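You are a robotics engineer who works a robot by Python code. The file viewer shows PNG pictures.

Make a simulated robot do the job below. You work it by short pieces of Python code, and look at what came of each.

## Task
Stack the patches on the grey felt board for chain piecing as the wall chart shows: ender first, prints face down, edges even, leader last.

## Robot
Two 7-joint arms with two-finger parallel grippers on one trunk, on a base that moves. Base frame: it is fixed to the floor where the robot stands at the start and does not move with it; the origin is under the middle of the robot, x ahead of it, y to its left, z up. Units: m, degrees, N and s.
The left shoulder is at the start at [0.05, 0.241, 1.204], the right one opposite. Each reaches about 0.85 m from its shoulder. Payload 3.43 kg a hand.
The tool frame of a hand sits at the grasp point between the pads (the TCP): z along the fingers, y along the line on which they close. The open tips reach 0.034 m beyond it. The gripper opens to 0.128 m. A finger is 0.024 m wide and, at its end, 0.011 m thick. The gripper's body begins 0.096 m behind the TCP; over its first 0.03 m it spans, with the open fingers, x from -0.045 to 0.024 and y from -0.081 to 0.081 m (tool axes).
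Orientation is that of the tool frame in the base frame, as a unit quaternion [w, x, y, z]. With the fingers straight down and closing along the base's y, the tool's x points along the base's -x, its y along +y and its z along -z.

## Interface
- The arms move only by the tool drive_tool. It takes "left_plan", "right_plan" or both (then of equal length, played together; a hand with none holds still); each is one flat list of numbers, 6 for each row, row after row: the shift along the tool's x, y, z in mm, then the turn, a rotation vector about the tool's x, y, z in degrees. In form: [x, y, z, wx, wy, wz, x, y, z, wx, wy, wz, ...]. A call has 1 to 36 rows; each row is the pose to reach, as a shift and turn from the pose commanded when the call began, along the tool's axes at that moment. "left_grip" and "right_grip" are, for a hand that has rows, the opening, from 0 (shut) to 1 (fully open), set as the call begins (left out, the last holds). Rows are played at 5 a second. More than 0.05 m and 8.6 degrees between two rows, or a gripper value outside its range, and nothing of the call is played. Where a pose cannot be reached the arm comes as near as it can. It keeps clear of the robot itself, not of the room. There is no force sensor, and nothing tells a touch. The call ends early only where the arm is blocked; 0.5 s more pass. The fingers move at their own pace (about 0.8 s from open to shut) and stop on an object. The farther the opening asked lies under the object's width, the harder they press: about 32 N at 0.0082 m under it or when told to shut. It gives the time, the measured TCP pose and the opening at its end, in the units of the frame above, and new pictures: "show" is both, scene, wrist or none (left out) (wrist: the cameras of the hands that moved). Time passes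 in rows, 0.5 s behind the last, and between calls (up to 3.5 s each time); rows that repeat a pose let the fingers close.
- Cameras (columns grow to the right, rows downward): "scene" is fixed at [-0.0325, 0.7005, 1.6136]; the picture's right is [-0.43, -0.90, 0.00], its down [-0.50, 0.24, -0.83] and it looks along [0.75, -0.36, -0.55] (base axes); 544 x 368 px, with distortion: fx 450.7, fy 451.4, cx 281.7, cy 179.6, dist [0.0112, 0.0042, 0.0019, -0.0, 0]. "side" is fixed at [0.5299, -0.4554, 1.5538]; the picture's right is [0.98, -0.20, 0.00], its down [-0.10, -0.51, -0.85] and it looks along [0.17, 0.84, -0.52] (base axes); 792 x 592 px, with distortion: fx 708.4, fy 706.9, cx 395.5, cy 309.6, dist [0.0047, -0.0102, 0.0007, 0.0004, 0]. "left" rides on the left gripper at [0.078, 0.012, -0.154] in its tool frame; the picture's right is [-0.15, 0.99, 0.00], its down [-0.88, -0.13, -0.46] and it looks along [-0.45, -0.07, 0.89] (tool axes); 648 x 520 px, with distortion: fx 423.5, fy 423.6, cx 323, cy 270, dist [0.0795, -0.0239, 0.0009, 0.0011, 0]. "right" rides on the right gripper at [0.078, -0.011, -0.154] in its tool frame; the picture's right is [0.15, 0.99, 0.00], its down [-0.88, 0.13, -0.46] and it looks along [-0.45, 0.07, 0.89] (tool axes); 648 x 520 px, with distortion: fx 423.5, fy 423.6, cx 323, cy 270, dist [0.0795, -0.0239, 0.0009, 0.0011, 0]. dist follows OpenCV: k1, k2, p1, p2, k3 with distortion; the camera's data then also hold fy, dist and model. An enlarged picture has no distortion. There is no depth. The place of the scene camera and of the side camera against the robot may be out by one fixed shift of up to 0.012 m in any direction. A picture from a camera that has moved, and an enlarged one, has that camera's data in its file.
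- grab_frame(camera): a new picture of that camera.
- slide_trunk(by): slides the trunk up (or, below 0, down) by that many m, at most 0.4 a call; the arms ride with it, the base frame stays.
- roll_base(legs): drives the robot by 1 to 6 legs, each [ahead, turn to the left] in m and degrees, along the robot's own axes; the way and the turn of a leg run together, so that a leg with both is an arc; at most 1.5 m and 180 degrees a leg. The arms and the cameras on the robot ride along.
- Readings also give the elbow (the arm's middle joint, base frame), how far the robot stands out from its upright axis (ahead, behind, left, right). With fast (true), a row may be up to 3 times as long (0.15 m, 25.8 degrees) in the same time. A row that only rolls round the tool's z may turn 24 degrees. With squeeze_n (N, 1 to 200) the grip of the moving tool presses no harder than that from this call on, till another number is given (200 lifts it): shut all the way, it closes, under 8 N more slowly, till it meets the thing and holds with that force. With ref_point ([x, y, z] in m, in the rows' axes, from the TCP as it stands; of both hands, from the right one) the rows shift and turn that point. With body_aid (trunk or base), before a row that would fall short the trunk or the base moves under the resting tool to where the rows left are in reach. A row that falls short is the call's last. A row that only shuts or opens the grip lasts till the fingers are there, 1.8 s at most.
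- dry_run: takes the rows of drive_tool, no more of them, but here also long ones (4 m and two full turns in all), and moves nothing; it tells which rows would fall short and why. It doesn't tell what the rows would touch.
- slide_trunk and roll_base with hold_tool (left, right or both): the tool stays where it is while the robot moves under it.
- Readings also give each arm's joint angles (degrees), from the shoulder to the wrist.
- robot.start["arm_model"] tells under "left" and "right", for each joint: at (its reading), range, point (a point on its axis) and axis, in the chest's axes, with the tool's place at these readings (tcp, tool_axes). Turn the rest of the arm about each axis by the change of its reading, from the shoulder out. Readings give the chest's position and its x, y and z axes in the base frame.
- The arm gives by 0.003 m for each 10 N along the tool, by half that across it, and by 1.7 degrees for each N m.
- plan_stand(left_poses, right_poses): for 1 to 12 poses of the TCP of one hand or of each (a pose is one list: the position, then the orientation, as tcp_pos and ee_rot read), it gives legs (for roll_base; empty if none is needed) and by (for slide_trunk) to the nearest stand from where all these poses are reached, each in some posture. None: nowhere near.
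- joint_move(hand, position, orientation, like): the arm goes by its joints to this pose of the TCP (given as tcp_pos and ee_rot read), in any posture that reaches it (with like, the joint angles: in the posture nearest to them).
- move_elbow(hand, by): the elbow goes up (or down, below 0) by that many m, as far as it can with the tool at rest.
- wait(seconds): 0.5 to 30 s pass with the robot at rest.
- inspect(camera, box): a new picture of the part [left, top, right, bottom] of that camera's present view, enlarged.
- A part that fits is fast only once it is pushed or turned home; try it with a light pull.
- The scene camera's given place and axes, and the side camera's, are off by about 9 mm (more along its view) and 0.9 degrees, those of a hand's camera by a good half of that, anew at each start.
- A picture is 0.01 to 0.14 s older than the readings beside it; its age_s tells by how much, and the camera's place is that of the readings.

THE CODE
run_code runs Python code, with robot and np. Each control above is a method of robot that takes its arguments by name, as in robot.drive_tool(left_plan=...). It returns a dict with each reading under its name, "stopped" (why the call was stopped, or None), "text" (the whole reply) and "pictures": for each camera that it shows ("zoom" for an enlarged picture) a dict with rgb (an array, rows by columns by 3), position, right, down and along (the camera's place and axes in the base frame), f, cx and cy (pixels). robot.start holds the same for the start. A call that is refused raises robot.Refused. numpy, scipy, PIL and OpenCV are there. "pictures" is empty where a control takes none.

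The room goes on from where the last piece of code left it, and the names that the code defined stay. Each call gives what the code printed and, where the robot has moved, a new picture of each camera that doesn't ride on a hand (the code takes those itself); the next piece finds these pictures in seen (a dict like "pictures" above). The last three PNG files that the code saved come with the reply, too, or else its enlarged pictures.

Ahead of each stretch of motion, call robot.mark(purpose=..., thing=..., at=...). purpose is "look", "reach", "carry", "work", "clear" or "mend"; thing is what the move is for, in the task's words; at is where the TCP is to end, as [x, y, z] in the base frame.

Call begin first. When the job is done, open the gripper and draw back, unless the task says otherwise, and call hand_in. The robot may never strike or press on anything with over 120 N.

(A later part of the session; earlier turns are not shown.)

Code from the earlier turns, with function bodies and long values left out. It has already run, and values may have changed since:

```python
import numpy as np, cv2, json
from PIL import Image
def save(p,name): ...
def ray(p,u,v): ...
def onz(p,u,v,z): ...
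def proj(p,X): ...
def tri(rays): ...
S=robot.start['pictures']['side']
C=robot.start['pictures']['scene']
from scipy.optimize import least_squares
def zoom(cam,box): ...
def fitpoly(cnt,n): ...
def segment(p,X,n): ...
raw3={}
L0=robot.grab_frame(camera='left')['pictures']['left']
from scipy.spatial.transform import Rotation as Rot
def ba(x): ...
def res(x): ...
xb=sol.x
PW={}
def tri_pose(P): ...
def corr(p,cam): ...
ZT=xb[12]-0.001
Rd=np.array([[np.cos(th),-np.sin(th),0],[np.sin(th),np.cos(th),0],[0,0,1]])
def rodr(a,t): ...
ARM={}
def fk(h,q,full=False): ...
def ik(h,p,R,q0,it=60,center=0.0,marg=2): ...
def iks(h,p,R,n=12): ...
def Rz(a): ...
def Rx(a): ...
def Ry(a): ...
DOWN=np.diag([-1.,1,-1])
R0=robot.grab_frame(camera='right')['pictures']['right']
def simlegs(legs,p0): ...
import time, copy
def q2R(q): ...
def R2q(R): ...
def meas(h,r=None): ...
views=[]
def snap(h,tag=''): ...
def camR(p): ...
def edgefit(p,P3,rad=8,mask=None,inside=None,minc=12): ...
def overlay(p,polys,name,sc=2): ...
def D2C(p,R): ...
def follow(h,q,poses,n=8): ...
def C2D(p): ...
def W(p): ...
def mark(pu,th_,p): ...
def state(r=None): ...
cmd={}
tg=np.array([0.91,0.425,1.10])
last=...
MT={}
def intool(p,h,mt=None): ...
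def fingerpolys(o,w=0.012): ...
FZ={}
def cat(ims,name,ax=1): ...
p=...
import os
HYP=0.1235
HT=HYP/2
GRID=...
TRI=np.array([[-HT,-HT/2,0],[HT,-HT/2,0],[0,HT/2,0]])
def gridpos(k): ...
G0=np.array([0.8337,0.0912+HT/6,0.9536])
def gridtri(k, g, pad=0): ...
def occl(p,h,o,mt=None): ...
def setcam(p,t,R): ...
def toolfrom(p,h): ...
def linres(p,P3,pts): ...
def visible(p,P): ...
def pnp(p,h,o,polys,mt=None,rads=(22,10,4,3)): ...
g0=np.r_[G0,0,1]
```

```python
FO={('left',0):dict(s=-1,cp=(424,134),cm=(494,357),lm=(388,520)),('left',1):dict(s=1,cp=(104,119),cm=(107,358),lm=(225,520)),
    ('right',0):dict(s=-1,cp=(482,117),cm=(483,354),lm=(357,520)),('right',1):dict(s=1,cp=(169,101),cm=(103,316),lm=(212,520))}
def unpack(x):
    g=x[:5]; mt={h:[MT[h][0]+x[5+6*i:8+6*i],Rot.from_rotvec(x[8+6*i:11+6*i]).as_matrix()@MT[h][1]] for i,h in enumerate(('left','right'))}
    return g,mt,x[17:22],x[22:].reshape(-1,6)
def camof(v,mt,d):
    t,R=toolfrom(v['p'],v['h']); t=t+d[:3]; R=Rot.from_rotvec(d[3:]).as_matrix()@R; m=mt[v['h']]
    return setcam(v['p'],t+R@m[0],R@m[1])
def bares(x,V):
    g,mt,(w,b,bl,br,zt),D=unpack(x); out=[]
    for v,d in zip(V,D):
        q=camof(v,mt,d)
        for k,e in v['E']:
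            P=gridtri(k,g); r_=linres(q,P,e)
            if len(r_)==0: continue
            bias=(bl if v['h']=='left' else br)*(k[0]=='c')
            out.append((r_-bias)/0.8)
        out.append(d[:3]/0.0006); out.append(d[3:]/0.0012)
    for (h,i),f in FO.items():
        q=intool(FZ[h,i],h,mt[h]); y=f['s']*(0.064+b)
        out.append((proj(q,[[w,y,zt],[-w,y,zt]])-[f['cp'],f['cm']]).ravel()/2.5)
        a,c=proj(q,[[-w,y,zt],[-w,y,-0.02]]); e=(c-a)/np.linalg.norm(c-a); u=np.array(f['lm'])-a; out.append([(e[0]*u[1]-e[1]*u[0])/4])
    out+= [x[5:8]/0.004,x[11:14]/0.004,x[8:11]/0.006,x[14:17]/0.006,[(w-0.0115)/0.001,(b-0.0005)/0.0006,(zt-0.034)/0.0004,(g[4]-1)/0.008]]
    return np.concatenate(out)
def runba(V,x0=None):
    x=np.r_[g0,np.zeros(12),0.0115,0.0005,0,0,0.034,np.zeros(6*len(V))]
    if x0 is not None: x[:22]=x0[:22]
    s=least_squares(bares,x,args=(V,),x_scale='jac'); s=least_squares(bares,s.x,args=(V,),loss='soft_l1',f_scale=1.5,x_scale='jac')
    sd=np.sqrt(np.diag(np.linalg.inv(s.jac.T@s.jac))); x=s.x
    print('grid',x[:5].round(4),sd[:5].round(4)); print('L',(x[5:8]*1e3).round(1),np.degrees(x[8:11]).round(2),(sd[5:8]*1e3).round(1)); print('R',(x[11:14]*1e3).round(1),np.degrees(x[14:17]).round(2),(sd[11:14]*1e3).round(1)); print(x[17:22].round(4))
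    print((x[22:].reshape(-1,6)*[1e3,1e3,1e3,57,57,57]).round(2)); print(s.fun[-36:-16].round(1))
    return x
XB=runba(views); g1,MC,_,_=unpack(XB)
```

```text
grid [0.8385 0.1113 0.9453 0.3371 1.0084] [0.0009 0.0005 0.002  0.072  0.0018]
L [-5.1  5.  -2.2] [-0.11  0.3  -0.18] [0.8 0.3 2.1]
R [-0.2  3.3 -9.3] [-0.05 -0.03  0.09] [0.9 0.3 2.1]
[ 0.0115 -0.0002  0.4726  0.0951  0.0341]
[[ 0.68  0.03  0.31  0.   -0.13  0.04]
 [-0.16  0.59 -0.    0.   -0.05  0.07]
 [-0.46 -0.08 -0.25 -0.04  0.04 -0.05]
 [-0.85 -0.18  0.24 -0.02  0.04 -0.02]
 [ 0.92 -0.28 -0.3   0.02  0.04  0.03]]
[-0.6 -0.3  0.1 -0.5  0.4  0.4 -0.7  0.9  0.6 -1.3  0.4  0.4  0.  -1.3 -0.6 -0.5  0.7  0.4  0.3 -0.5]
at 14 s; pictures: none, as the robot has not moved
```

```python
Rd_old=Rd.copy(); Rd=Rd@Rz(g1[3]); cv=lambda p:Rd.T@Rd_old@p
cmd['left']=(cv(cmd['left'][0]),Rd.T@Rd_old@cmd['left'][1])
g0=np.r_[cv(g1[:3]),0,g1[4]]; XB[:5]=g0; print(g0)
p_,R_=meas('right'); t_,R2=toolfrom(views[3]['p'],'right'); cmd['right']=(Rd.T@(p_+t_)/2,Rd.T@R2)
POS={k:g0[:3]+gridpos(k)*g0[4] for k in GRID}
def dense(start,wps,cut=0.03):
    """polyline of poses with rounded corners -> arrays"""
    P=[np.array(start[0],float)]+[np.array(w[0],float) for w in wps]; R=[start[1]]+[w[1] for w in wps]
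    def itp(a,b,s): return (a[0]*(1-s)+b[0]*s, a[1]@Rot.from_rotvec(Rot.from_matrix(a[1].T@b[1]).as_rotvec()*s).as_matrix())
    N=list(zip(P,R)); L=[max(np.linalg.norm(P[i+1]-P[i]),0.3*np.linalg.norm(Rot.from_matrix(R[i].T@R[i+1]).as_rotvec()),1e-6) for i in range(len(wps))]
    out=[N[0]]; cur=N[0]
    for i in range(1,len(N)):
        if i<len(N)-1:
            c=wps[i-1][2] if len(wps[i-1])>2 else cut
            a=itp(N[i],N[i-1],min(0.5,c/L[i-1])); b=itp(N[i],N[i+1],min(0.5,c/L[i]))
            out+=[itp(cur,a,s) for s in np.linspace(0,1,25)[1:]]
            out+=[itp(itp(a,N[i],s),itp(N[i],b,s),s) for s in np.linspace(0,1,13)[1:]]; cur=b
        else: out+=[itp(cur,N[i],s) for s in np.linspace(0,1,25)[1:]]
    return out,itp
def rowsfor(start,wps,v=0.04,w=7.0,n=None,v0=0.25,v1=0.15):
    D,itp=dense(start,wps)
    c=np.r_[0,np.cumsum([max(np.linalg.norm(b[0]-a[0])/v,np.degrees(np.linalg.norm(Rot.from_matrix(a[1].T@b[1]).as_rotvec()))/w,1e-9) for a,b in zip(D[:-1],D[1:])])]
    def prof(n): 
        i=np.arange(n); return np.minimum(1,np.minimum(v0+0.35*i,v1+0.3*(n-1-i)))
    m=1
    while prof(m).sum()<c[-1]: m+=1
    m=max(m,n or 0); s=np.cumsum(prof(m)); s=s/s[-1]*c[-1]; out=[]
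    for x in s:
        j=min(np.searchsorted(c,x),len(c)-1); j=max(j,1); out.append(itp(D[j-1],D[j],min(1,(x-c[j-1])/(c[j]-c[j-1]))))
    return out
def flat(h,rows):
    p0,R0_=cmd[h]; return [float(x) for p,R in rows for x in np.r_[R0_.T@(p-p0)*1000,Rot.from_matrix(R0_.T@R).as_rotvec(degrees=True)]]
log=[]
def play(rows,grip={},dry=False,**kw):
    global last
    n=max(len(r) for r in rows.values()); rows={h:list(r)+[r[-1]]*(n-len(r)) for h,r in rows.items()}
    if dry:
        st=max(1,int(np.ceil(n/36)))
        t=robot.dry_run(**{h+'_plan':flat(h,r[::-1][::st][::-1]) for h,r in rows.items()})['text']; print(n,'rows:',t); return t
    for i in range(0,n,36):
        a={h+'_plan':flat(h,r[i:i+36]) for h,r in rows.items()}
        if i==0: a.update({h+'_grip':float(np.clip(o/0.128,0,1)) for h,o in grip.items()})
        last=robot.drive_tool(**a,**kw)
        for h,r in rows.items(): cmd[h]=r[i:i+36][-1][:2]
        log.append((copy.deepcopy(cmd),last))
        if last['stopped'] or 'short' in last['text']:
            print(last['text']); raise RuntimeError('stopped')
def go(grip={},dry=False,v=0.04,w=7.0,sq=None,**hw):
    n=max(len(rowsfor(cmd[h],wp,v,w)) for h,wp in hw.items())
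    return play({h:rowsfor(cmd[h],wp,v,w,n) for h,wp in hw.items()},grip,dry,**({'squeeze_n':sq} if sq else {}))
def tip(p,z,R=DOWN): return (np.array([p[0],p[1],z])-R[:,2]*0.034,R)
print(POS['red'])
go(left=[tip(POS['red'],0.99),tip(POS['red'],0.957)],dry=True)
```

```text
[0.83909805 0.10640692 0.94531105 0.         1.00844307]
[0.97927163 0.43677287 0.94531105]
7 rows: left hand would fall short: row 5, 6, 7 (row 5: joint 7 at its end (1 is at the shoulder); short by 0.006 m and 0.0 degrees; another posture of the arm reaches the last pose; with body_aid the robot looks for a place from which the rows are in reach)
at 14 s; pictures: scene, side
```

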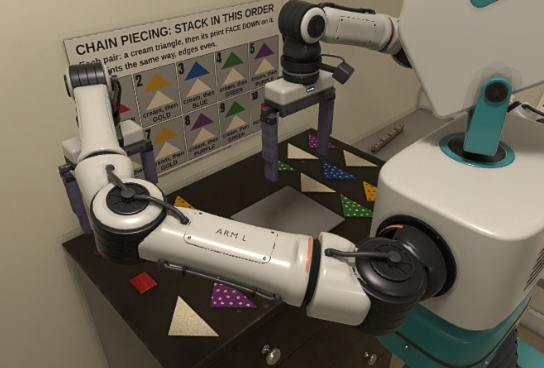

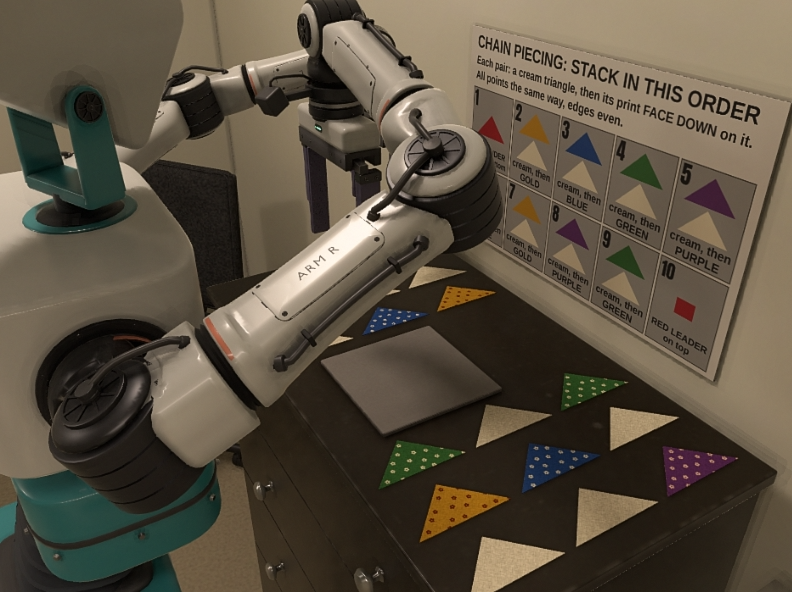

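```python
c0=np.array(last['robot x, y, heading']); a0=np.degrees(np.arctan2(last['chest axes'][0][1],last['chest axes'][0][0]))
last=robot.roll_base(legs=[[0,-2.5]]); print(last['text'])
def best(h):
    p=robot.grab_frame(camera=h)['pictures'][h]; t,R=toolfrom(p,h); p_,R_=meas(h)
    return Rd.T@(t+p_)/2,Rd.T@R
for h in('left','right'):
    p,R=best(h); 
    if h=='left': R=Rz(np.degrees(np.arctan2(-R[0,1],R[1,1])))@DOWN; p[2]=cmd[h][0][2]
    cmd[h]=(p,R)
CH=np.array(last['chest position']); RCH=Rz(np.degrees(np.arctan2(last['chest axes'][0][1],last['chest axes'][0][0])))
state()
t=go(left=[tip(POS['red'],0.99),tip(POS['red'],0.957),tip(POS['red'],0.942)],dry=True)
if 'short' not in t:
    go(left=[tip(POS['red'],0.99),tip(POS['red'],0.957)],grip={'left':0.076}); state()
    p=snap('left','low'); views[-1]['o']=last['left_opening']
    def true(p,h): 
        t,R=toolfrom(p,h); return setcam(p,t+R@MC[h][0],R@MC[h][1])
    overlay(true(p,'left'),[gridtri(k,g0) for k in GRID if visible(p,gridtri(k,g0))],'a.png')
```

```text
t: 15.0
left_tcp_pos: [0.7424, 0.6798, 1.0988]
left_ee_rot: [-0.001, -0.144, 0.99, -0.002]
left_opening: 0.1282
left_joint angles: [103.1, 40.3, -88.1, 61.3, -85.9, 104.0, -158.3]
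left_elbow: [0.451, 0.6909, 1.2625]
right_tcp_pos: [0.6269, 0.3548, 1.1871]
right_ee_rot: [0.0, -0.142, 0.99, 0.0]
right_opening: 0.128
right_joint angles: [114.8, 1.5, -78.4, 81.9, 113.7, -104.5, 86.0]
right_elbow: [0.6716, 0.0686, 1.3417]
trunk travel left (down, up): [-0.377, 0.024]
robot x, y, heading: [0.2931, 0.1953, 16.5]
stands out: [0.615, 0.28, 0.486, 0.295]
chest position: [0.291, 0.1971, 1.2045]
chest axes: [[0.9592, 0.2829, 0.0001], [-0.2829, 0.9592, -0.0006], [-0.0003, 0.0005, 1.0]]
left D[0.9263 0.3941 1.0988] open 0.1282 q[103.1, 40.3, -88.1, 61.3, -85.9, 104.0, -158.3] err[-0.4 -0.7 -1.2] [-0.2   0.16  0.12]
right D[0.7092 0.126  1.1871] open 0.128 q[114.8, 1.5, -78.4, 81.9, 113.7, -104.5, 86.0] err[-1.1  0.1  0.8] [ 0.01  0.02 -0.01]
t 15.0 chest [0.291, 0.1971, 1.2045] stopped None
7 rows: every row is in reach
left D[0.9801 0.4344 0.9887] open 0.0756 q[92.1, 32.9, -90.2, 39.1, -89.7, 92.1, -171.0] err[ 0.8 -2.4 -2.3] [ 0.15  0.21 -0.09]
right D[0.7107 0.1255 1.1866] open 0.128 q[114.8, 1.5, -78.4, 81.9, 113.7, -104.5, 86.0] err[ 0.4 -0.4  0.3] [ 0.01  0.02 -0.01]
t 16.6 chest [0.2914, 0.1966, 1.2045] stopped None
at 17 s; pictures: scene, side, a.png
```

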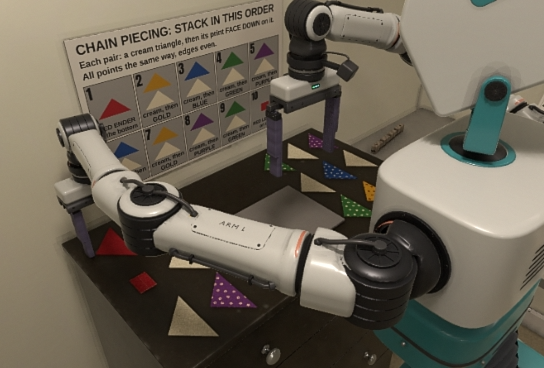

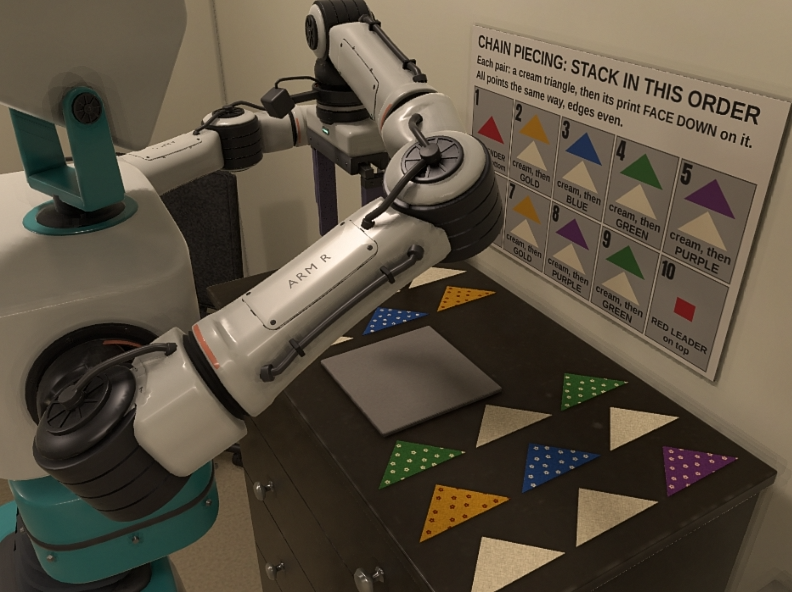

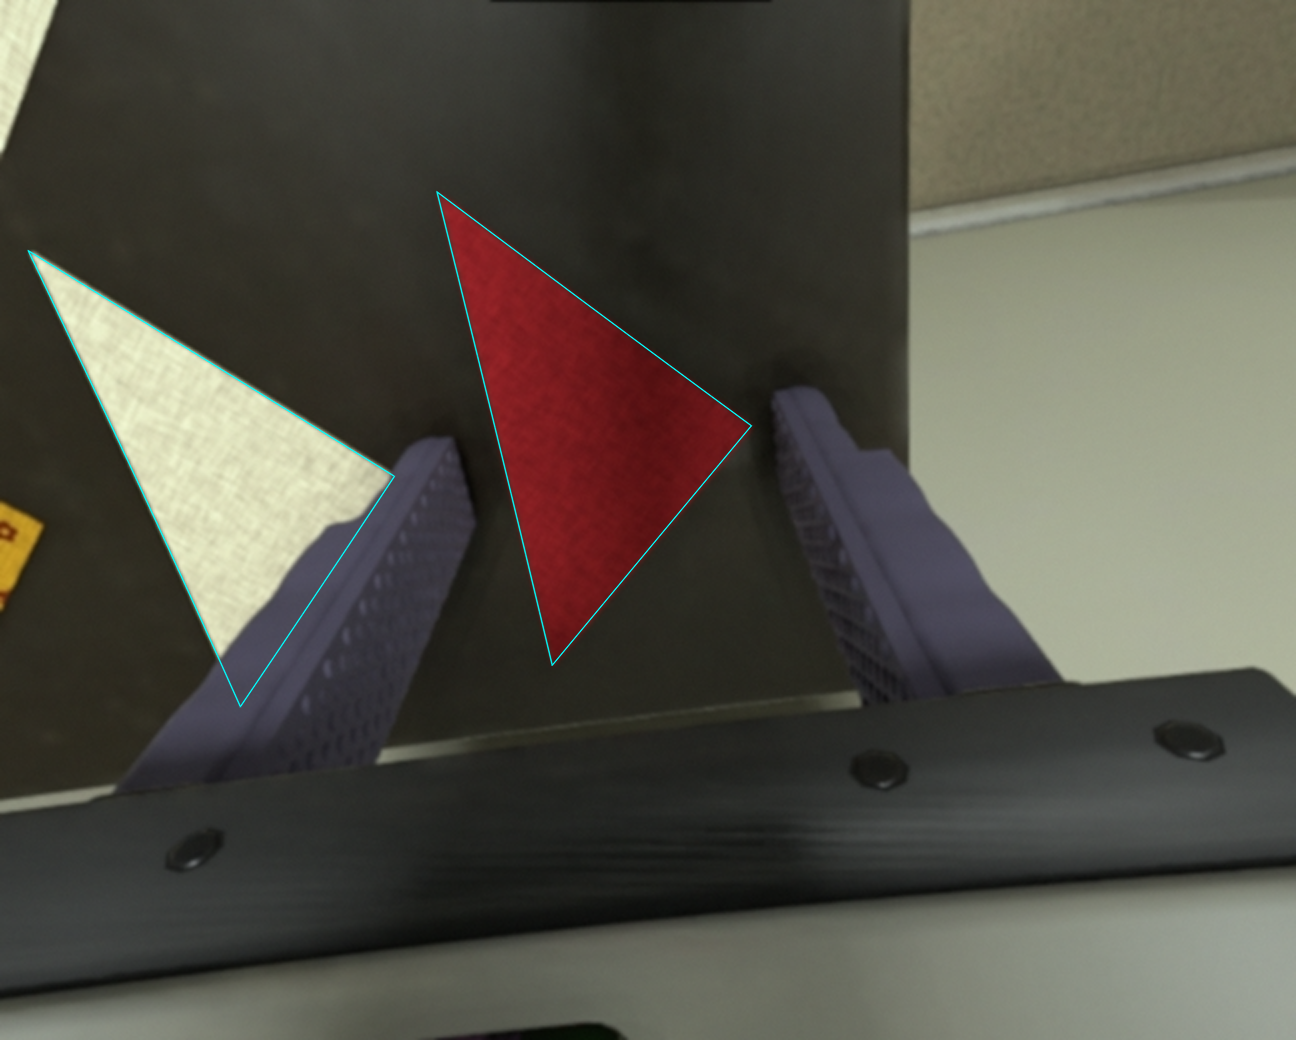

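```python
TR=TRI*g0[4]
def zoomon(h,Pt,pad=25):
    p=robot.grab_frame(camera=h)['pictures'][h]; uv=proj(intool(p,h,MC[h]),Pt)
    b=[max(0,uv[:,0].min()-pad),max(0,uv[:,1].min()-pad),min(648,uv[:,0].max()+pad),min(520,uv[:,1].max()+pad)]
    return intool(zoom(h,b),h,MC[h])
def fitshape(h,t,R,shape=None,prior=(0.01,0.01,0.01,0.3,0.3,0.3),rads=(14,7,3,1.5),name=None,o=None,extra=None,pic=None):
    """pose (t,R in the tool frame) of a flat shape from an enlarged hand picture"""
    shape=TR if shape is None else shape
    q=pic or zoomon(h,t+shape@R.T); sc=q['f']/423.5; o=last[h+'_opening'] if o is None else o
    m=cv2.dilate(occl(q,h,o,MC[h]),np.ones((7,7))); x=np.zeros(6); pr=np.array(prior)
    if extra is not None: m|=extra(q)
    f=lambda x:t+x[:3]+shape@(Rot.from_rotvec(x[3:]).as_matrix()@R).T
    for rad in rads:
        E=edgefit(q,f(x),rad*sc,mask=lambda u:m[int(u[1]),int(u[0])])
        s=least_squares(lambda x:np.r_[linres(q,f(x),E)/0.5,x/pr],x,loss='cauchy',f_scale=max(0.6,rad/3),x_scale=0.001); x=s.x
    if name: overlay(q,[f(x)],name,1)
    return t+x[:3],Rot.from_rotvec(x[3:]).as_matrix()@R,dict(n=[len(e) for e in E],e=round(float(np.median(np.abs(s.fun[:-6]))*0.5),2),q=q)
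def camtool(h):
    t,R=toolfrom(robot.grab_frame(camera=h)['pictures'][h],h); return Rd.T@t,Rd.T@R
def seeflat(h,pos,yaw=0,name=None,zs=0.01,**k):
    """a patch lying flat: returns its place in D and the tool pose used"""
    p,R=camtool(h); t,Rt,i=fitshape(h,R.T@(pos-p),R.T@Rz(yaw),prior=(0.02,0.02,zs,3e-4,3e-4,0.3),name=name,**k)
    Rw=R@Rt; X=p+R@t; print(' in tool',(t*1e3).round(1),'D',X.round(4),'yaw',round(np.degrees(np.arctan2(Rw[1,0],Rw[0,0])),2),i['n'],i['e'],'| tool-cmd',((p-cmd[h][0])*1e3).round(1),Rot.from_matrix(R@cmd[h][1].T).as_rotvec(degrees=True).round(2))
    return X,np.degrees(np.arctan2(Rw[1,0],Rw[0,0])),p,R
seeflat('left',POS['red'],name='a.png')
seeflat('left',POS['c1'],name='b.png')
```

```text
in tool [ 0.9  1.9 41.6] D [0.9795 0.4371 0.9462] yaw -0.04 [40, 40, 40] 0.04 | tool-cmd [ 1.2 -1.7 -3.1] [ 0.18  0.15 -0.22]
 in tool [  0.7 -88.4  42.3] D [0.9793 0.3468 0.9453] yaw -0.06 [30, 0, 40] 0.03 | tool-cmd [ 1.2 -1.7 -3.1] [ 0.18  0.15 -0.22]
at 17 s; pictures: a.png, b.png
```

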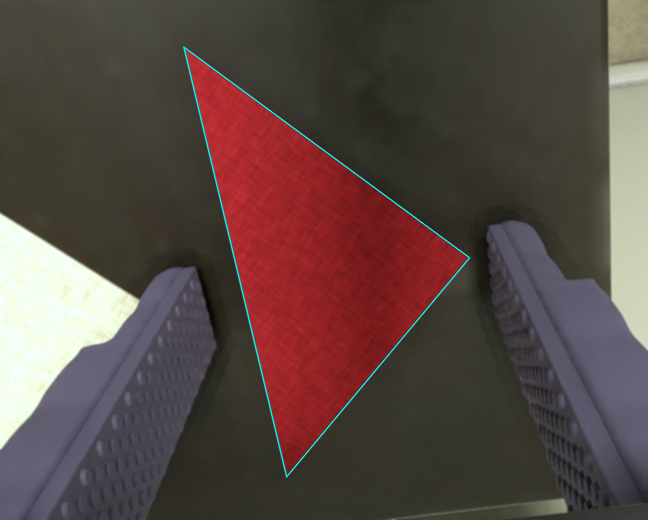

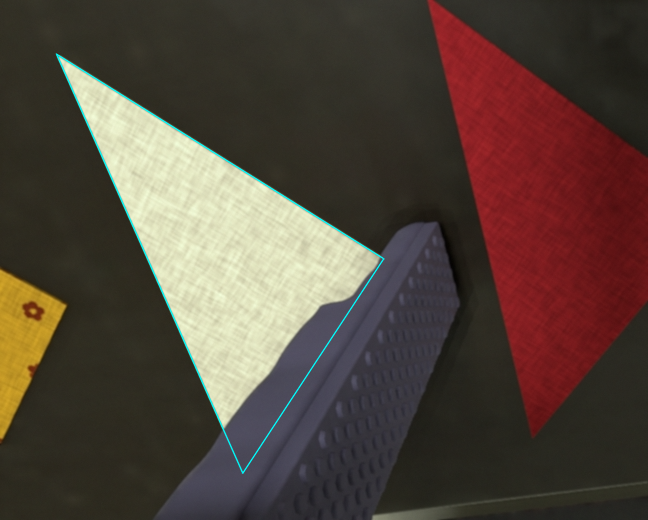

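```python
def nudge(h,d,rot=(0,0,0),grip={},n=3,**k):
    p,R=cmd[h]; R2=Rot.from_rotvec(rot,degrees=True).as_matrix()@R; tp=p+R[:,2]*0.034+np.array(d)
    play({h:rowsfor(cmd[h],[(tp-R2[:,2]*0.034,R2)],n=n)},grip,**k)
nudge('left',[-0.0009,0.0015,-0.0095],(-0.18,-0.15,0.1),grip={'left':0.069}); state()
seeflat('left',POS['red'],name='a.png')
save(zoom('left',[200,170,420,290]),'b.png')
```

```text
left D[0.9784 0.4364 0.9831] open 0.0686 q[91.4, 33.9, -90.1, 40.6, -89.7, 91.0, -170.1] err[ 0.2 -2.   1.6] [-0.03 -0.4   0.16]
right D[0.7104 0.1242 1.1873] open 0.128 q[114.8, 1.5, -78.4, 81.9, 113.7, -104.5, 86.0] err[ 0.1 -1.7  1. ] [ 0.01  0.02 -0.01]
t 17.3 chest [0.2906, 0.1945, 1.2056] stopped None
 in tool [ 0.7  1.2 36.6] D [0.9783 0.4372 0.9454] yaw -0.11 [40, 40, 40] 0.04 | tool-cmd [ 0.4 -2.2  0.5] [ 0.06 -0.35  0.03]
at 17 s; pictures: scene, side, a.png, b.png
```

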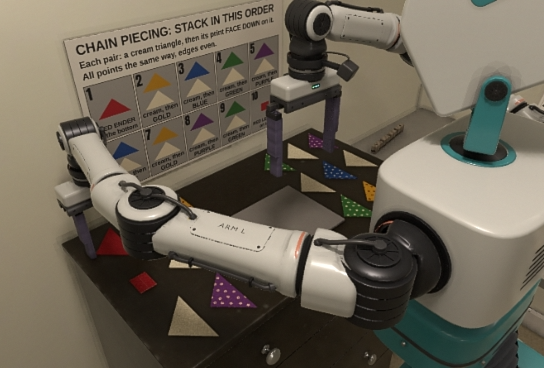

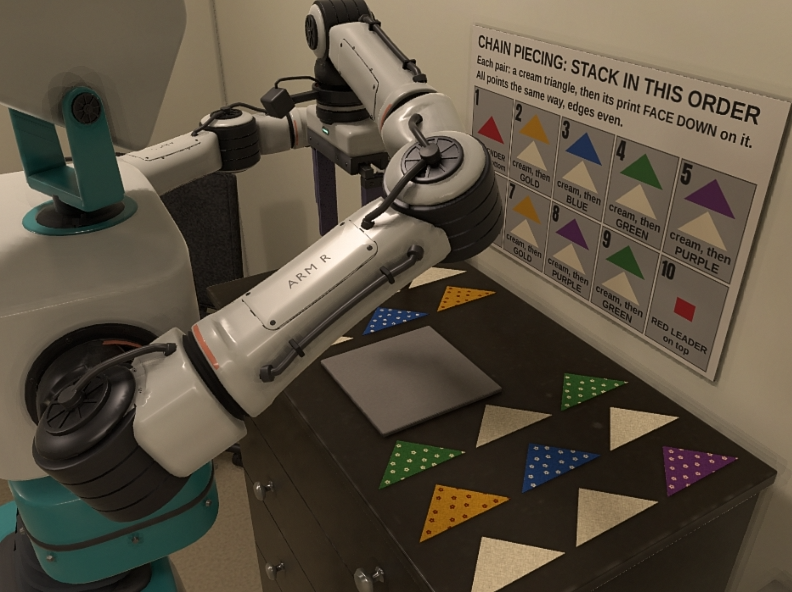

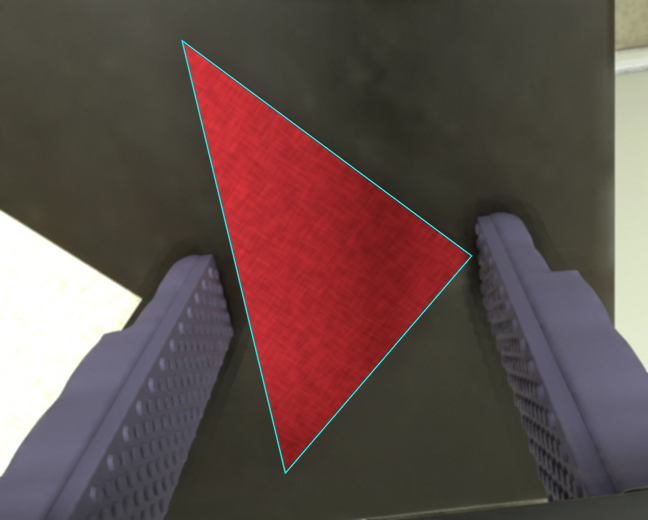

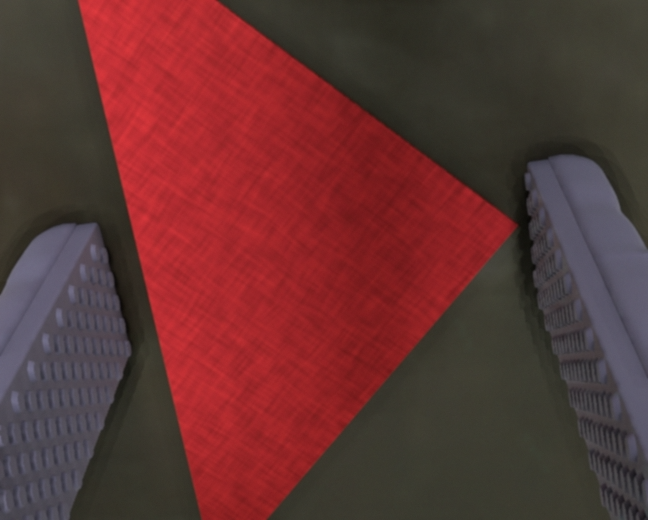

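```python
seeflat('left',POS['red'])
pa=zoom('left',[180,195,290,283]); pb=zoom('left',[340,170,450,258]); cat([np.clip(pa['rgb']*1.3,0,255),np.clip(pb['rgb']*1.3,0,255)],'a.png')
FZ['left',2]=pa; FZ['left',3]=pb
p=zoom('scene',[55,215,145,276]); p['rgb']=np.clip(p['rgb']*1.7,0,255); save(p,'b.png')
for z in(0.034,0.037):
  for p,s in((pa,-1),(pb,1)): print(z,proj(intool(p,'left',MC['left']),[[0.0115,s*0.0341,z],[-0.0115,s*0.0341,z]]).round(1).tolist())
```

```text
in tool [ 0.7  1.2 36.6] D [0.9783 0.4372 0.9454] yaw -0.11 [40, 40, 40] 0.04 | tool-cmd [ 0.4 -2.2  0.5] [ 0.06 -0.35  0.03]
0.034 [[317.2, 131.9], [382.1, 388.9]]
0.034 [[228.2, 159.7], [252.1, 428.3]]
0.037 [[324.1, 119.3], [387.8, 373.7]]
0.037 [[223.8, 148.4], [247.6, 414.1]]
at 17 s; pictures: a.png, b.png
```

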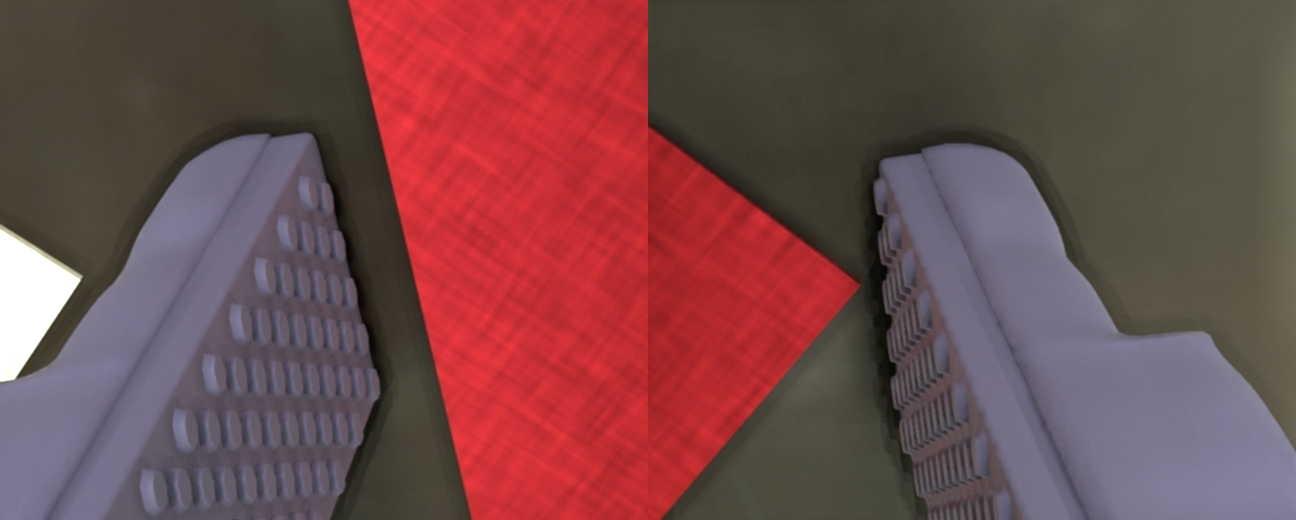

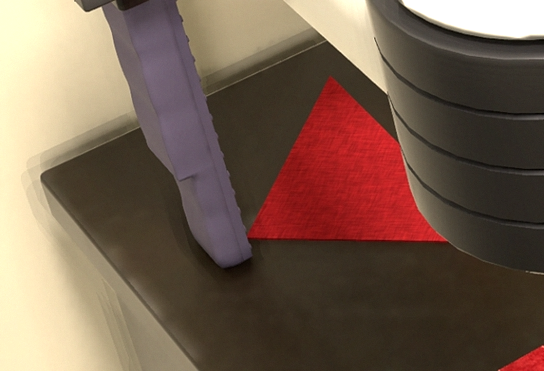

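```python
SCZ=p
FO['left',2]=dict(s=-1,cp=(314,134),cm=(378,390),lm=(314,520),o=0.0686); FO['left',3]=dict(s=1,cp=(233,159),cm=None,lm=None,o=0.0686)
FO['left',0]['o']=FO['left',1]['o']=0.1282; FO['right',0]['o']=FO['right',1]['o']=0.128
def bares(x,V):
    g,mt,(w,b,bl,br,zt),D=unpack(x); out=[]
    for v,d in zip(V,D):
        q=camof(v,mt,d)
        for k,e in v['E']:
            P=gridtri(k,g); r_=linres(q,P,e)
            if len(r_)==0: continue
            bias=(bl if v['h']=='left' else br)*(k[0]=='c')*('dist' in q)
            out.append((r_-bias)/(0.8 if 'dist' in q else 0.4))
        out.append(d[:3]/0.0006); out.append(d[3:]/0.0012)
    for (h,i),f in FO.items():
        q=intool(FZ[h,i],h,mt[h]); y=f['s']*(f['o']/2+b)
        out.append((proj(q,[[w,y,zt]])[0]-f['cp'])/1.5)
        if f['cm']:
            out.append((proj(q,[[-w,y,zt]])[0]-f['cm'])/4)
            a,c=proj(q,[[-w,y,zt],[-w,y,-0.02]]); e=(c-a)/np.linalg.norm(c-a); u=np.array(f['lm'])-a; out.append([(e[0]*u[1]-e[1]*u[0])/6])
    out+= [x[5:8]/0.005,x[11:14]/0.005,x[8:11]/0.006,x[14:17]/0.006,[(w-0.0115)/0.001,(b-0.0005)/0.0004,(zt-0.034)/0.0002,(g[4]-1)/0.008]]
    return np.concatenate(out)
def addview(h,names):
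    for k in names:
        p,R=camtool(h); t,Rt,i=fitshape(h,R.T@(POS[k]-p),R.T,prior=(0.02,0.02,0.01,3e-3,3e-3,0.3)); q=i['q']
        m=cv2.dilate(occl(q,h,last[h+'_opening'],MC[h]),np.ones((7,7)))
        E=edgefit(q,t+TR@Rt.T,3,mask=lambda u:m[int(u[1]),int(u[0])])
        views.append(dict(h=h,p=setcam(q,Rd@p+Rd@R@MT[h][0],Rd@R@MT[h][1]),E=[(k,E)],tag=k))
addview('left',['red'])
V=[v for v in views if 'E' in v]
XB=runba(V,XB); g2,MC2,_,_=unpack(XB)
# cross-check with the scene camera: where is the finger's near pad corner if it lies on the table?
t=segment(corr(SCZ,'scene'),PW['red'].mean(0),3) if False else None
q=corr(SCZ,'scene'); ap=onz(q,247,236.5,0.9536)
for dz in(0,-0.001,0.002): print(dz,(Rd.T@(onz(q,251,258,0.9536+dz)-ap)*1e3).round(1))
```

```text
grid [0.8378 0.1068 0.9482 0.026  1.0081] [0.0005 0.0005 0.0009 0.0551 0.0013]
L [-4.1  5.1 -5.2] [-0.11  0.34 -0.22] [0.4 0.2 0.8]
R [  0.7   3.2 -11.9] [-0.05 -0.03  0.07] [0.4 0.3 0.7]
[0.0116 0.0006 0.472  0.0953 0.034 ]
[[ 0.64 -0.02  0.27  0.   -0.14  0.03]
 [-0.58  0.87  0.12  0.   -0.04  0.08]
 [-0.45 -0.19 -0.29 -0.04  0.03 -0.06]
 [-1.26  0.04  0.37 -0.01  0.05 -0.02]
 [ 0.68 -0.33 -0.37  0.02  0.04  0.01]
 [ 0.71 -0.15 -0.11 -0.    0.01  0.07]]
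[ 0.6  0.5 -0.9  0.4 -0.1 -0.1 -1.1 -0.6 -0.8  0.8  0.3  0.  -0.3  0.  -0.8  0.1 -0.3  2.3 -0.2  0.8]
0 [1.7 0.2 0. ]
-0.001 [ 2.1  0.3 -1. ]
0.002 [ 1. -0.  2.]
at 17 s; pictures: 103_zoom.png
```

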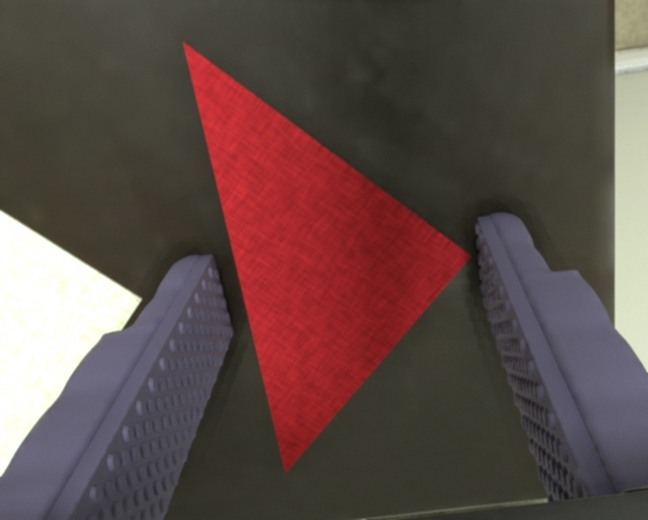

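```python
MC=MC2; g0=g2.copy(); g0[3]=0; XB[3]=0; TR=TRI*g0[4]; POS={k:g0[:3]+gridpos(k)*g0[4] for k in GRID}
seeflat('left',POS['red'])
nudge('left',[0,0.0007,0.0025],grip={'left':0.058},n=2,squeeze_n=5)
play({'left':[cmd['left']]*2}); state()
seeflat('left',POS['red'],name='a.png')
p=zoom('scene',[55,215,145,276]); p['rgb']=np.clip(p['rgb']*1.7,0,255); save(p,'b.png')
```

```text
in tool [ 1.8  1.4 33.6] D [0.9772 0.4375 0.9484] yaw -0.07 [40, 40, 40] 0.04 | tool-cmd [ 0.4 -2.2  0.5] [ 0.06 -0.35  0.03]
left D[0.9785 0.4381 0.9835] open 0.0577 q[91.5, 34.0, -90.0, 40.3, -89.6, 91.3, -170.5] err[ 0.2 -1.  -0.5] [-0.07  0.08  0.05]
right D[0.7102 0.1258 1.1862] open 0.128 q[114.9, 1.5, -78.4, 81.9, 113.7, -104.5, 86.0] err[-0.1 -0.1 -0.1] [ 0.01  0.02 -0.01]
t 18.9 chest [0.291, 0.1953, 1.2052] stopped None
 in tool [ 1.6  2.9 33.9] D [0.9763 0.4416 0.948 ] yaw 0.3 [28, 34, 35] 0.04 | tool-cmd [-0.4 -0.3 -2.1] [-0.02  0.12  0.05]
at 19 s; pictures: scene, side, a.png, b.png
```

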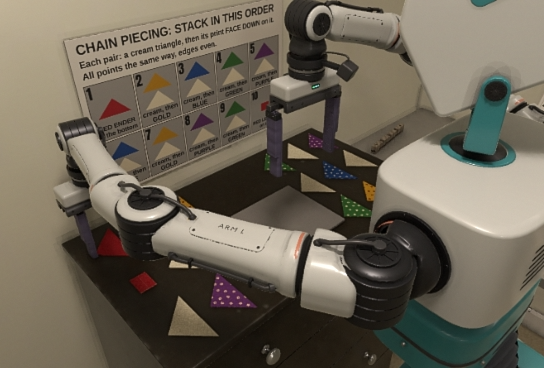

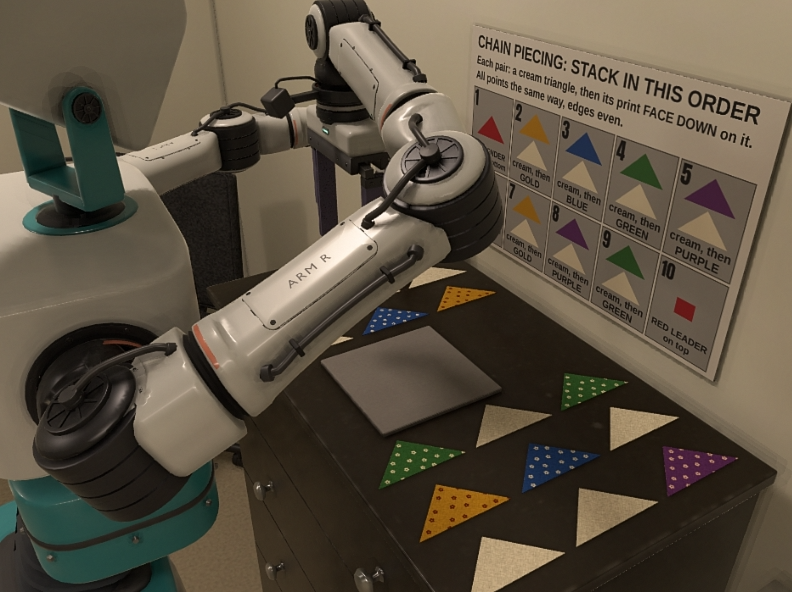

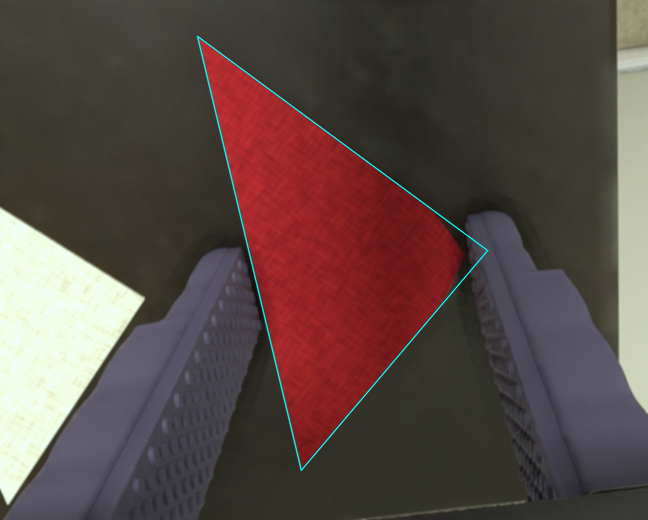

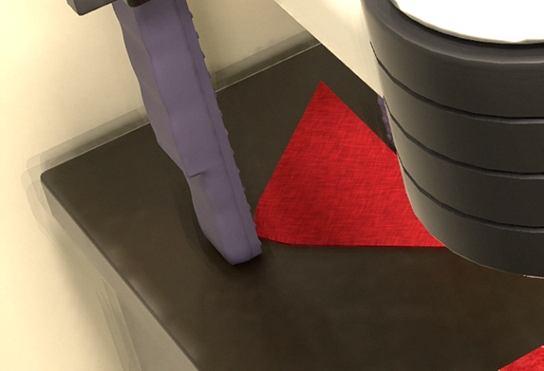

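```python
p=zoom('left',[310,175,420,263]); p['rgb']=np.clip(p['rgb']*1.5,0,255); save(p,'a.png')
p=zoom('side',[370,230,470,300]); save(p,'b.png')
p=zoom('scene',[75,225,135,265]); p['rgb']=np.clip(p['rgb']*1.7,0,255); save(p,'c.png')
```

```text
at 19 s; pictures: a.png, b.png, c.png
```

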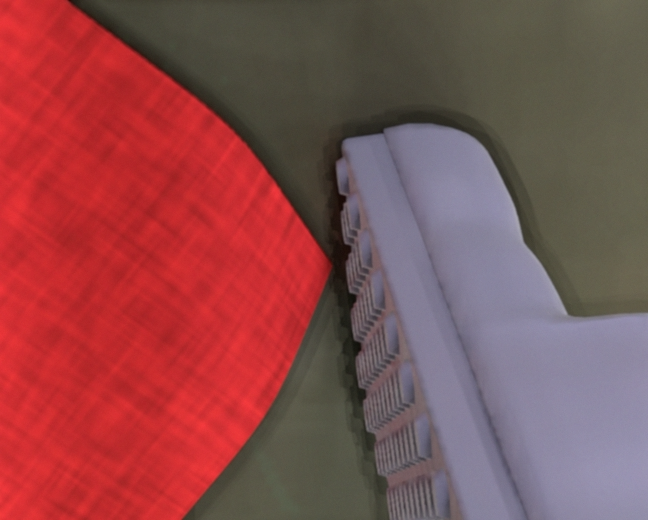

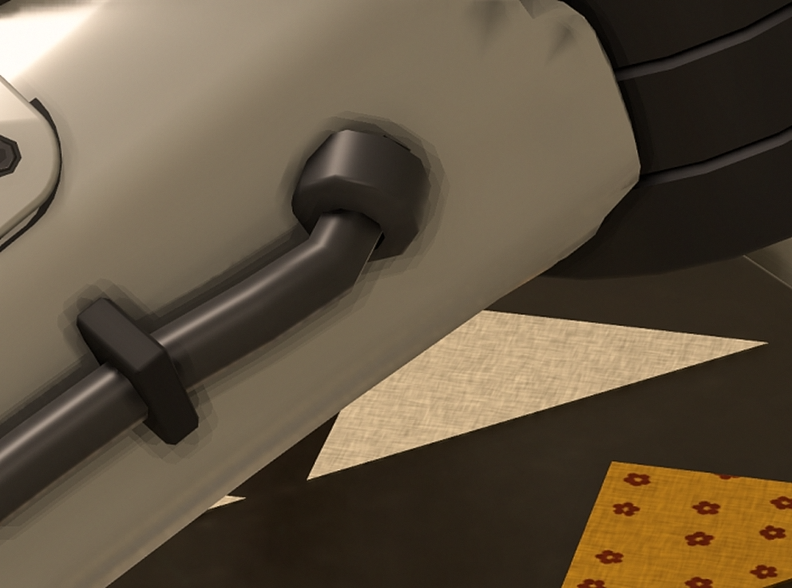

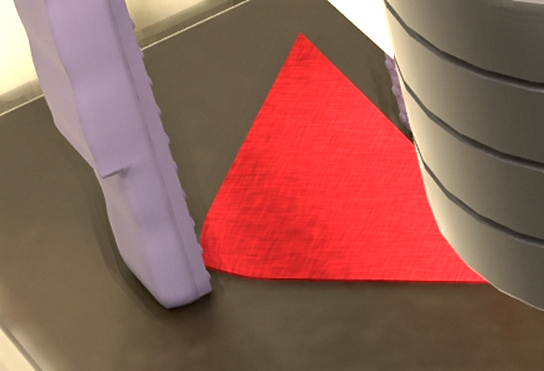

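```python
# re-anchor the fixed cameras on the refined grid
def refit_fixed(cam,P0):
    i=0 if cam=='side' else 1; rays=[];pts=[]
    for k in GRID:
        G=gridtri(k,g0); sh=G.mean(0)-PW[k].mean(0)
        for o,X in zip(raw3[k],PW[k]):
            rays.append(o[2+i][1]); pts.append(G[np.argmin(np.linalg.norm(G-X-sh,axis=1))])
    rays=np.array(rays);pts=np.array(pts)
    def f(x):
        d=pts-(P0['position']+x[:3]); d/=np.linalg.norm(d,axis=1)[:,None]; return (d-Rot.from_rotvec(x[3:]).apply(rays)).ravel()*1e3
    s=least_squares(f,np.zeros(6),loss='soft_l1',f_scale=0.3,x_scale=1e-3); xb[3*i:3*i+3]=s.x[:3]; xb[6+3*i:9+3*i]=s.x[3:]; print(cam,s.x.round(4),np.abs(s.fun).mean())
refit_fixed('side',S); refit_fixed('scene',C)
def inD(p):
    return setcam(p,Rd.T@p['position'],Rd.T@np.array([p['right'],p['down'],p['along']]).T)
def fz(cam,box):
    p=zoom(cam,box)
    if cam in('side','scene'): return inD(corr(p,cam))
    t,R=toolfrom(p,cam); return inD(setcam(p,t+R@MC[cam][0],R@MC[cam][1]))
a=fz('left',[310,175,420,263]); c=fz('scene',[75,225,135,265])
print('apex',tri([ray(a,331,264),ray(c,205,265)]))
print('flat corner',onz(c,301,33,g0[2]), 'tool',camtool('left')[0])
for uv in[(240,135),(150,55),(270,405),(215,480)]: print(uv,[proj(c,onz(a,*uv,g0[2]+dz))[0].round() for dz in(-0.002,0,0.003,0.006)])
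```

```text
side [0.0016 0.0036 0.0019 0.0037 0.0052 0.0054] 0.14938359238213628
scene [-0.0056  0.0071 -0.0029 -0.0033  0.0077  0.0181] 0.06478653334548157
apex (array([0.97562078, 0.46572796, 0.94894291]), [np.float64(0.0007621139287137533), np.float64(0.0007621139287137731)])
flat corner [1.03919177 0.40987673 0.9482491 ] tool [0.97788792 0.43881763 0.98188933]
(240, 135) [array([247., 286.]), array([246., 280.]), array([245., 273.]), array([245., 265.])]
(150, 55) [array([287., 289.]), array([286., 284.]), array([285., 276.]), array([284., 268.])]
(270, 405) [array([201., 235.]), array([201., 230.]), array([201., 223.]), array([201., 216.])]
(215, 480) [array([211., 211.]), array([210., 206.]), array([210., 200.]), array([210., 193.])]
at 19 s; pictures: 117_zoom.png, 118_zoom.png
```

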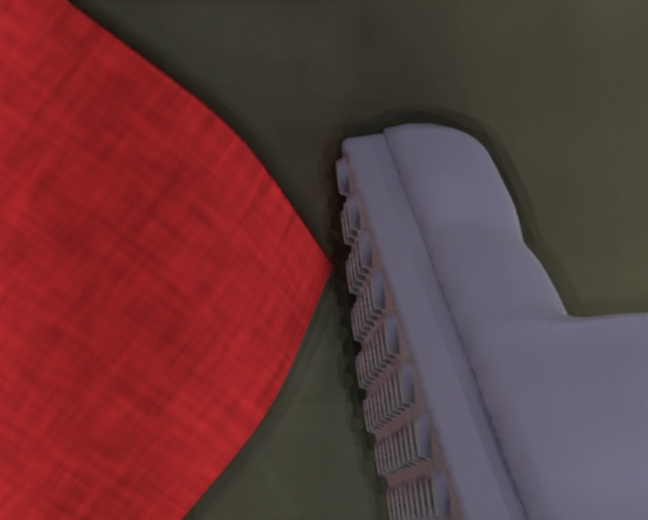

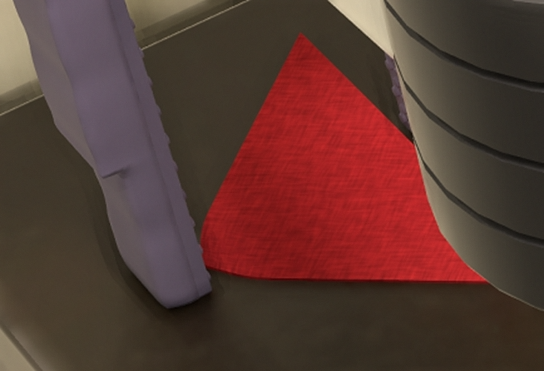

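```python
mark('carry','red ender',[0.781,0.105,0.99])
nudge('left',[-0.002,-0.002,0.02],n=5); state()
def look(h,name='a.png',box=(130,60,500,357),g=1.3):
    p=fz(h,box); Image.fromarray(np.clip(p['rgb']*g,0,255).astype(np.uint8)).save(name); return p
look('left'); look('scene','b.png',(55,205,155,273),1.6);
```

```text
left D[0.9763 0.4366 1.005 ] open 0.0577 q[93.4, 34.5, -89.8, 41.6, -89.5, 93.3, -169.7] err[-0.  -0.5  1. ] [ 0.03 -0.06  0.05]
right D[0.7102 0.1259 1.1861] open 0.128 q[114.8, 1.5, -78.4, 81.9, 113.7, -104.5, 86.0] err[-0.1 -0.  -0.2] [ 0.01  0.02 -0.01]
t 20.3 chest [0.291, 0.1953, 1.2052] stopped None
at 20 s; pictures: scene, side, a.png, b.png
```

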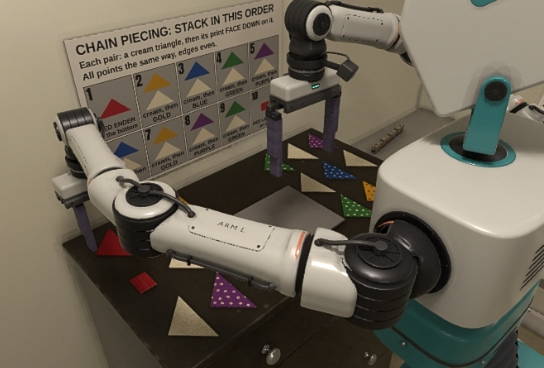

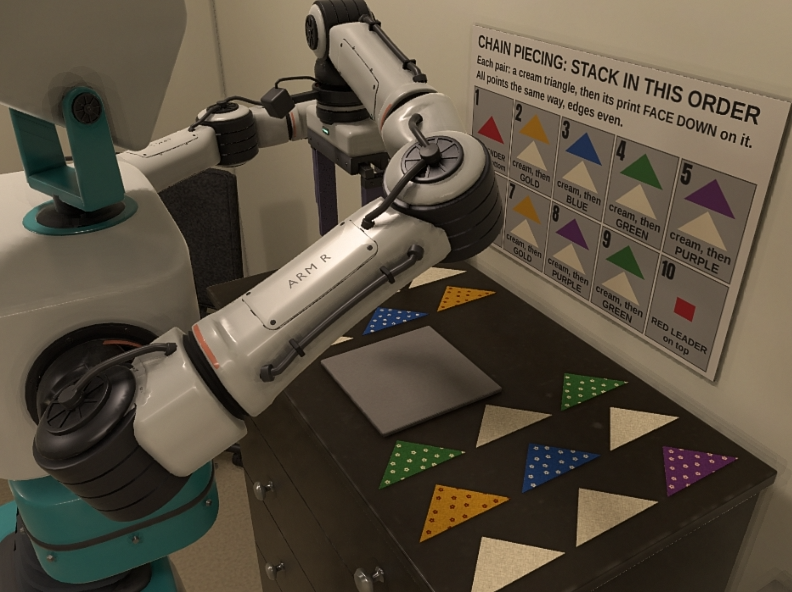

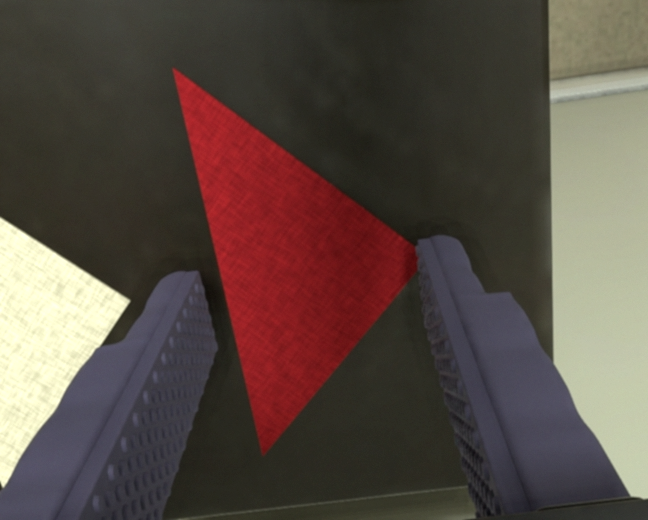

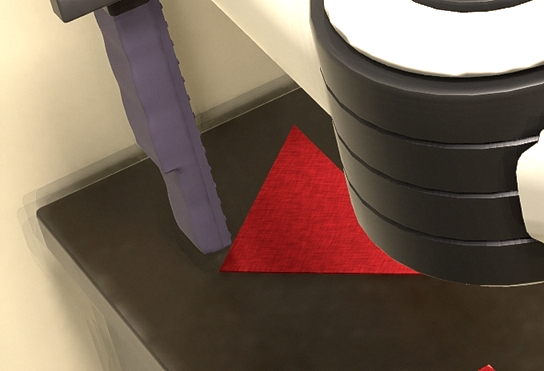

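```python
X,yaw,p_,R_=seeflat('left',np.array([0.9763,0.4416,g0[2]]))
ry=X[1]-TR[2,1]+0.026
mark('reach','red ender',[X[0],ry,0.982])
go(left=[tip([X[0],ry],0.962),tip([X[0],ry],0.9475)],grip={'left':0.026},v=0.006,sq=12); state()
look('left','a.png')
play({'left':[cmd['left']]*2},grip={'left':0.0}); state()
look('left','b.png'); look('scene','c.png',(55,205,155,273),1.6);
```

```text
in tool [-0.2  2.6 53.7] D [0.9765 0.4399 0.9493] yaw 0.4 [40, 39, 39] 0.04 | tool-cmd [-0.1  0.4 -1. ] [-0.04  0.    0.07]
left D[0.9763 0.4346 0.9848] open 0.0281 q[91.5, 34.3, -90.0, 41.8, -89.8, 91.4, -169.4] err[-0.2 -0.2  3.3] [0.   0.   0.15]
right D[0.7108 0.1235 1.1864] open 0.128 q[114.8, 1.5, -78.4, 81.9, 113.7, -104.5, 86.0] err[ 0.5 -2.3  0.1] [ 0.01  0.02 -0.01]
t 22.7 chest [0.2907, 0.1958, 1.2056] stopped None
left D[0.9763 0.4341 0.9848] open 0.0024 q[91.5, 34.2, -89.9, 41.7, -89.8, 91.5, -169.6] err[-0.3 -0.7  3.3] [-0.11  0.02 -0.09]
right D[0.711  0.1235 1.1865] open 0.128 q[114.8, 1.5, -78.4, 81.9, 113.7, -104.5, 86.0] err[ 0.7 -2.4  0.2] [ 0.01  0.02 -0.01]
t 25.0 chest [0.2909, 0.1958, 1.2056] stopped None
at 25 s; pictures: scene, side, a.png, b.png, c.png
```

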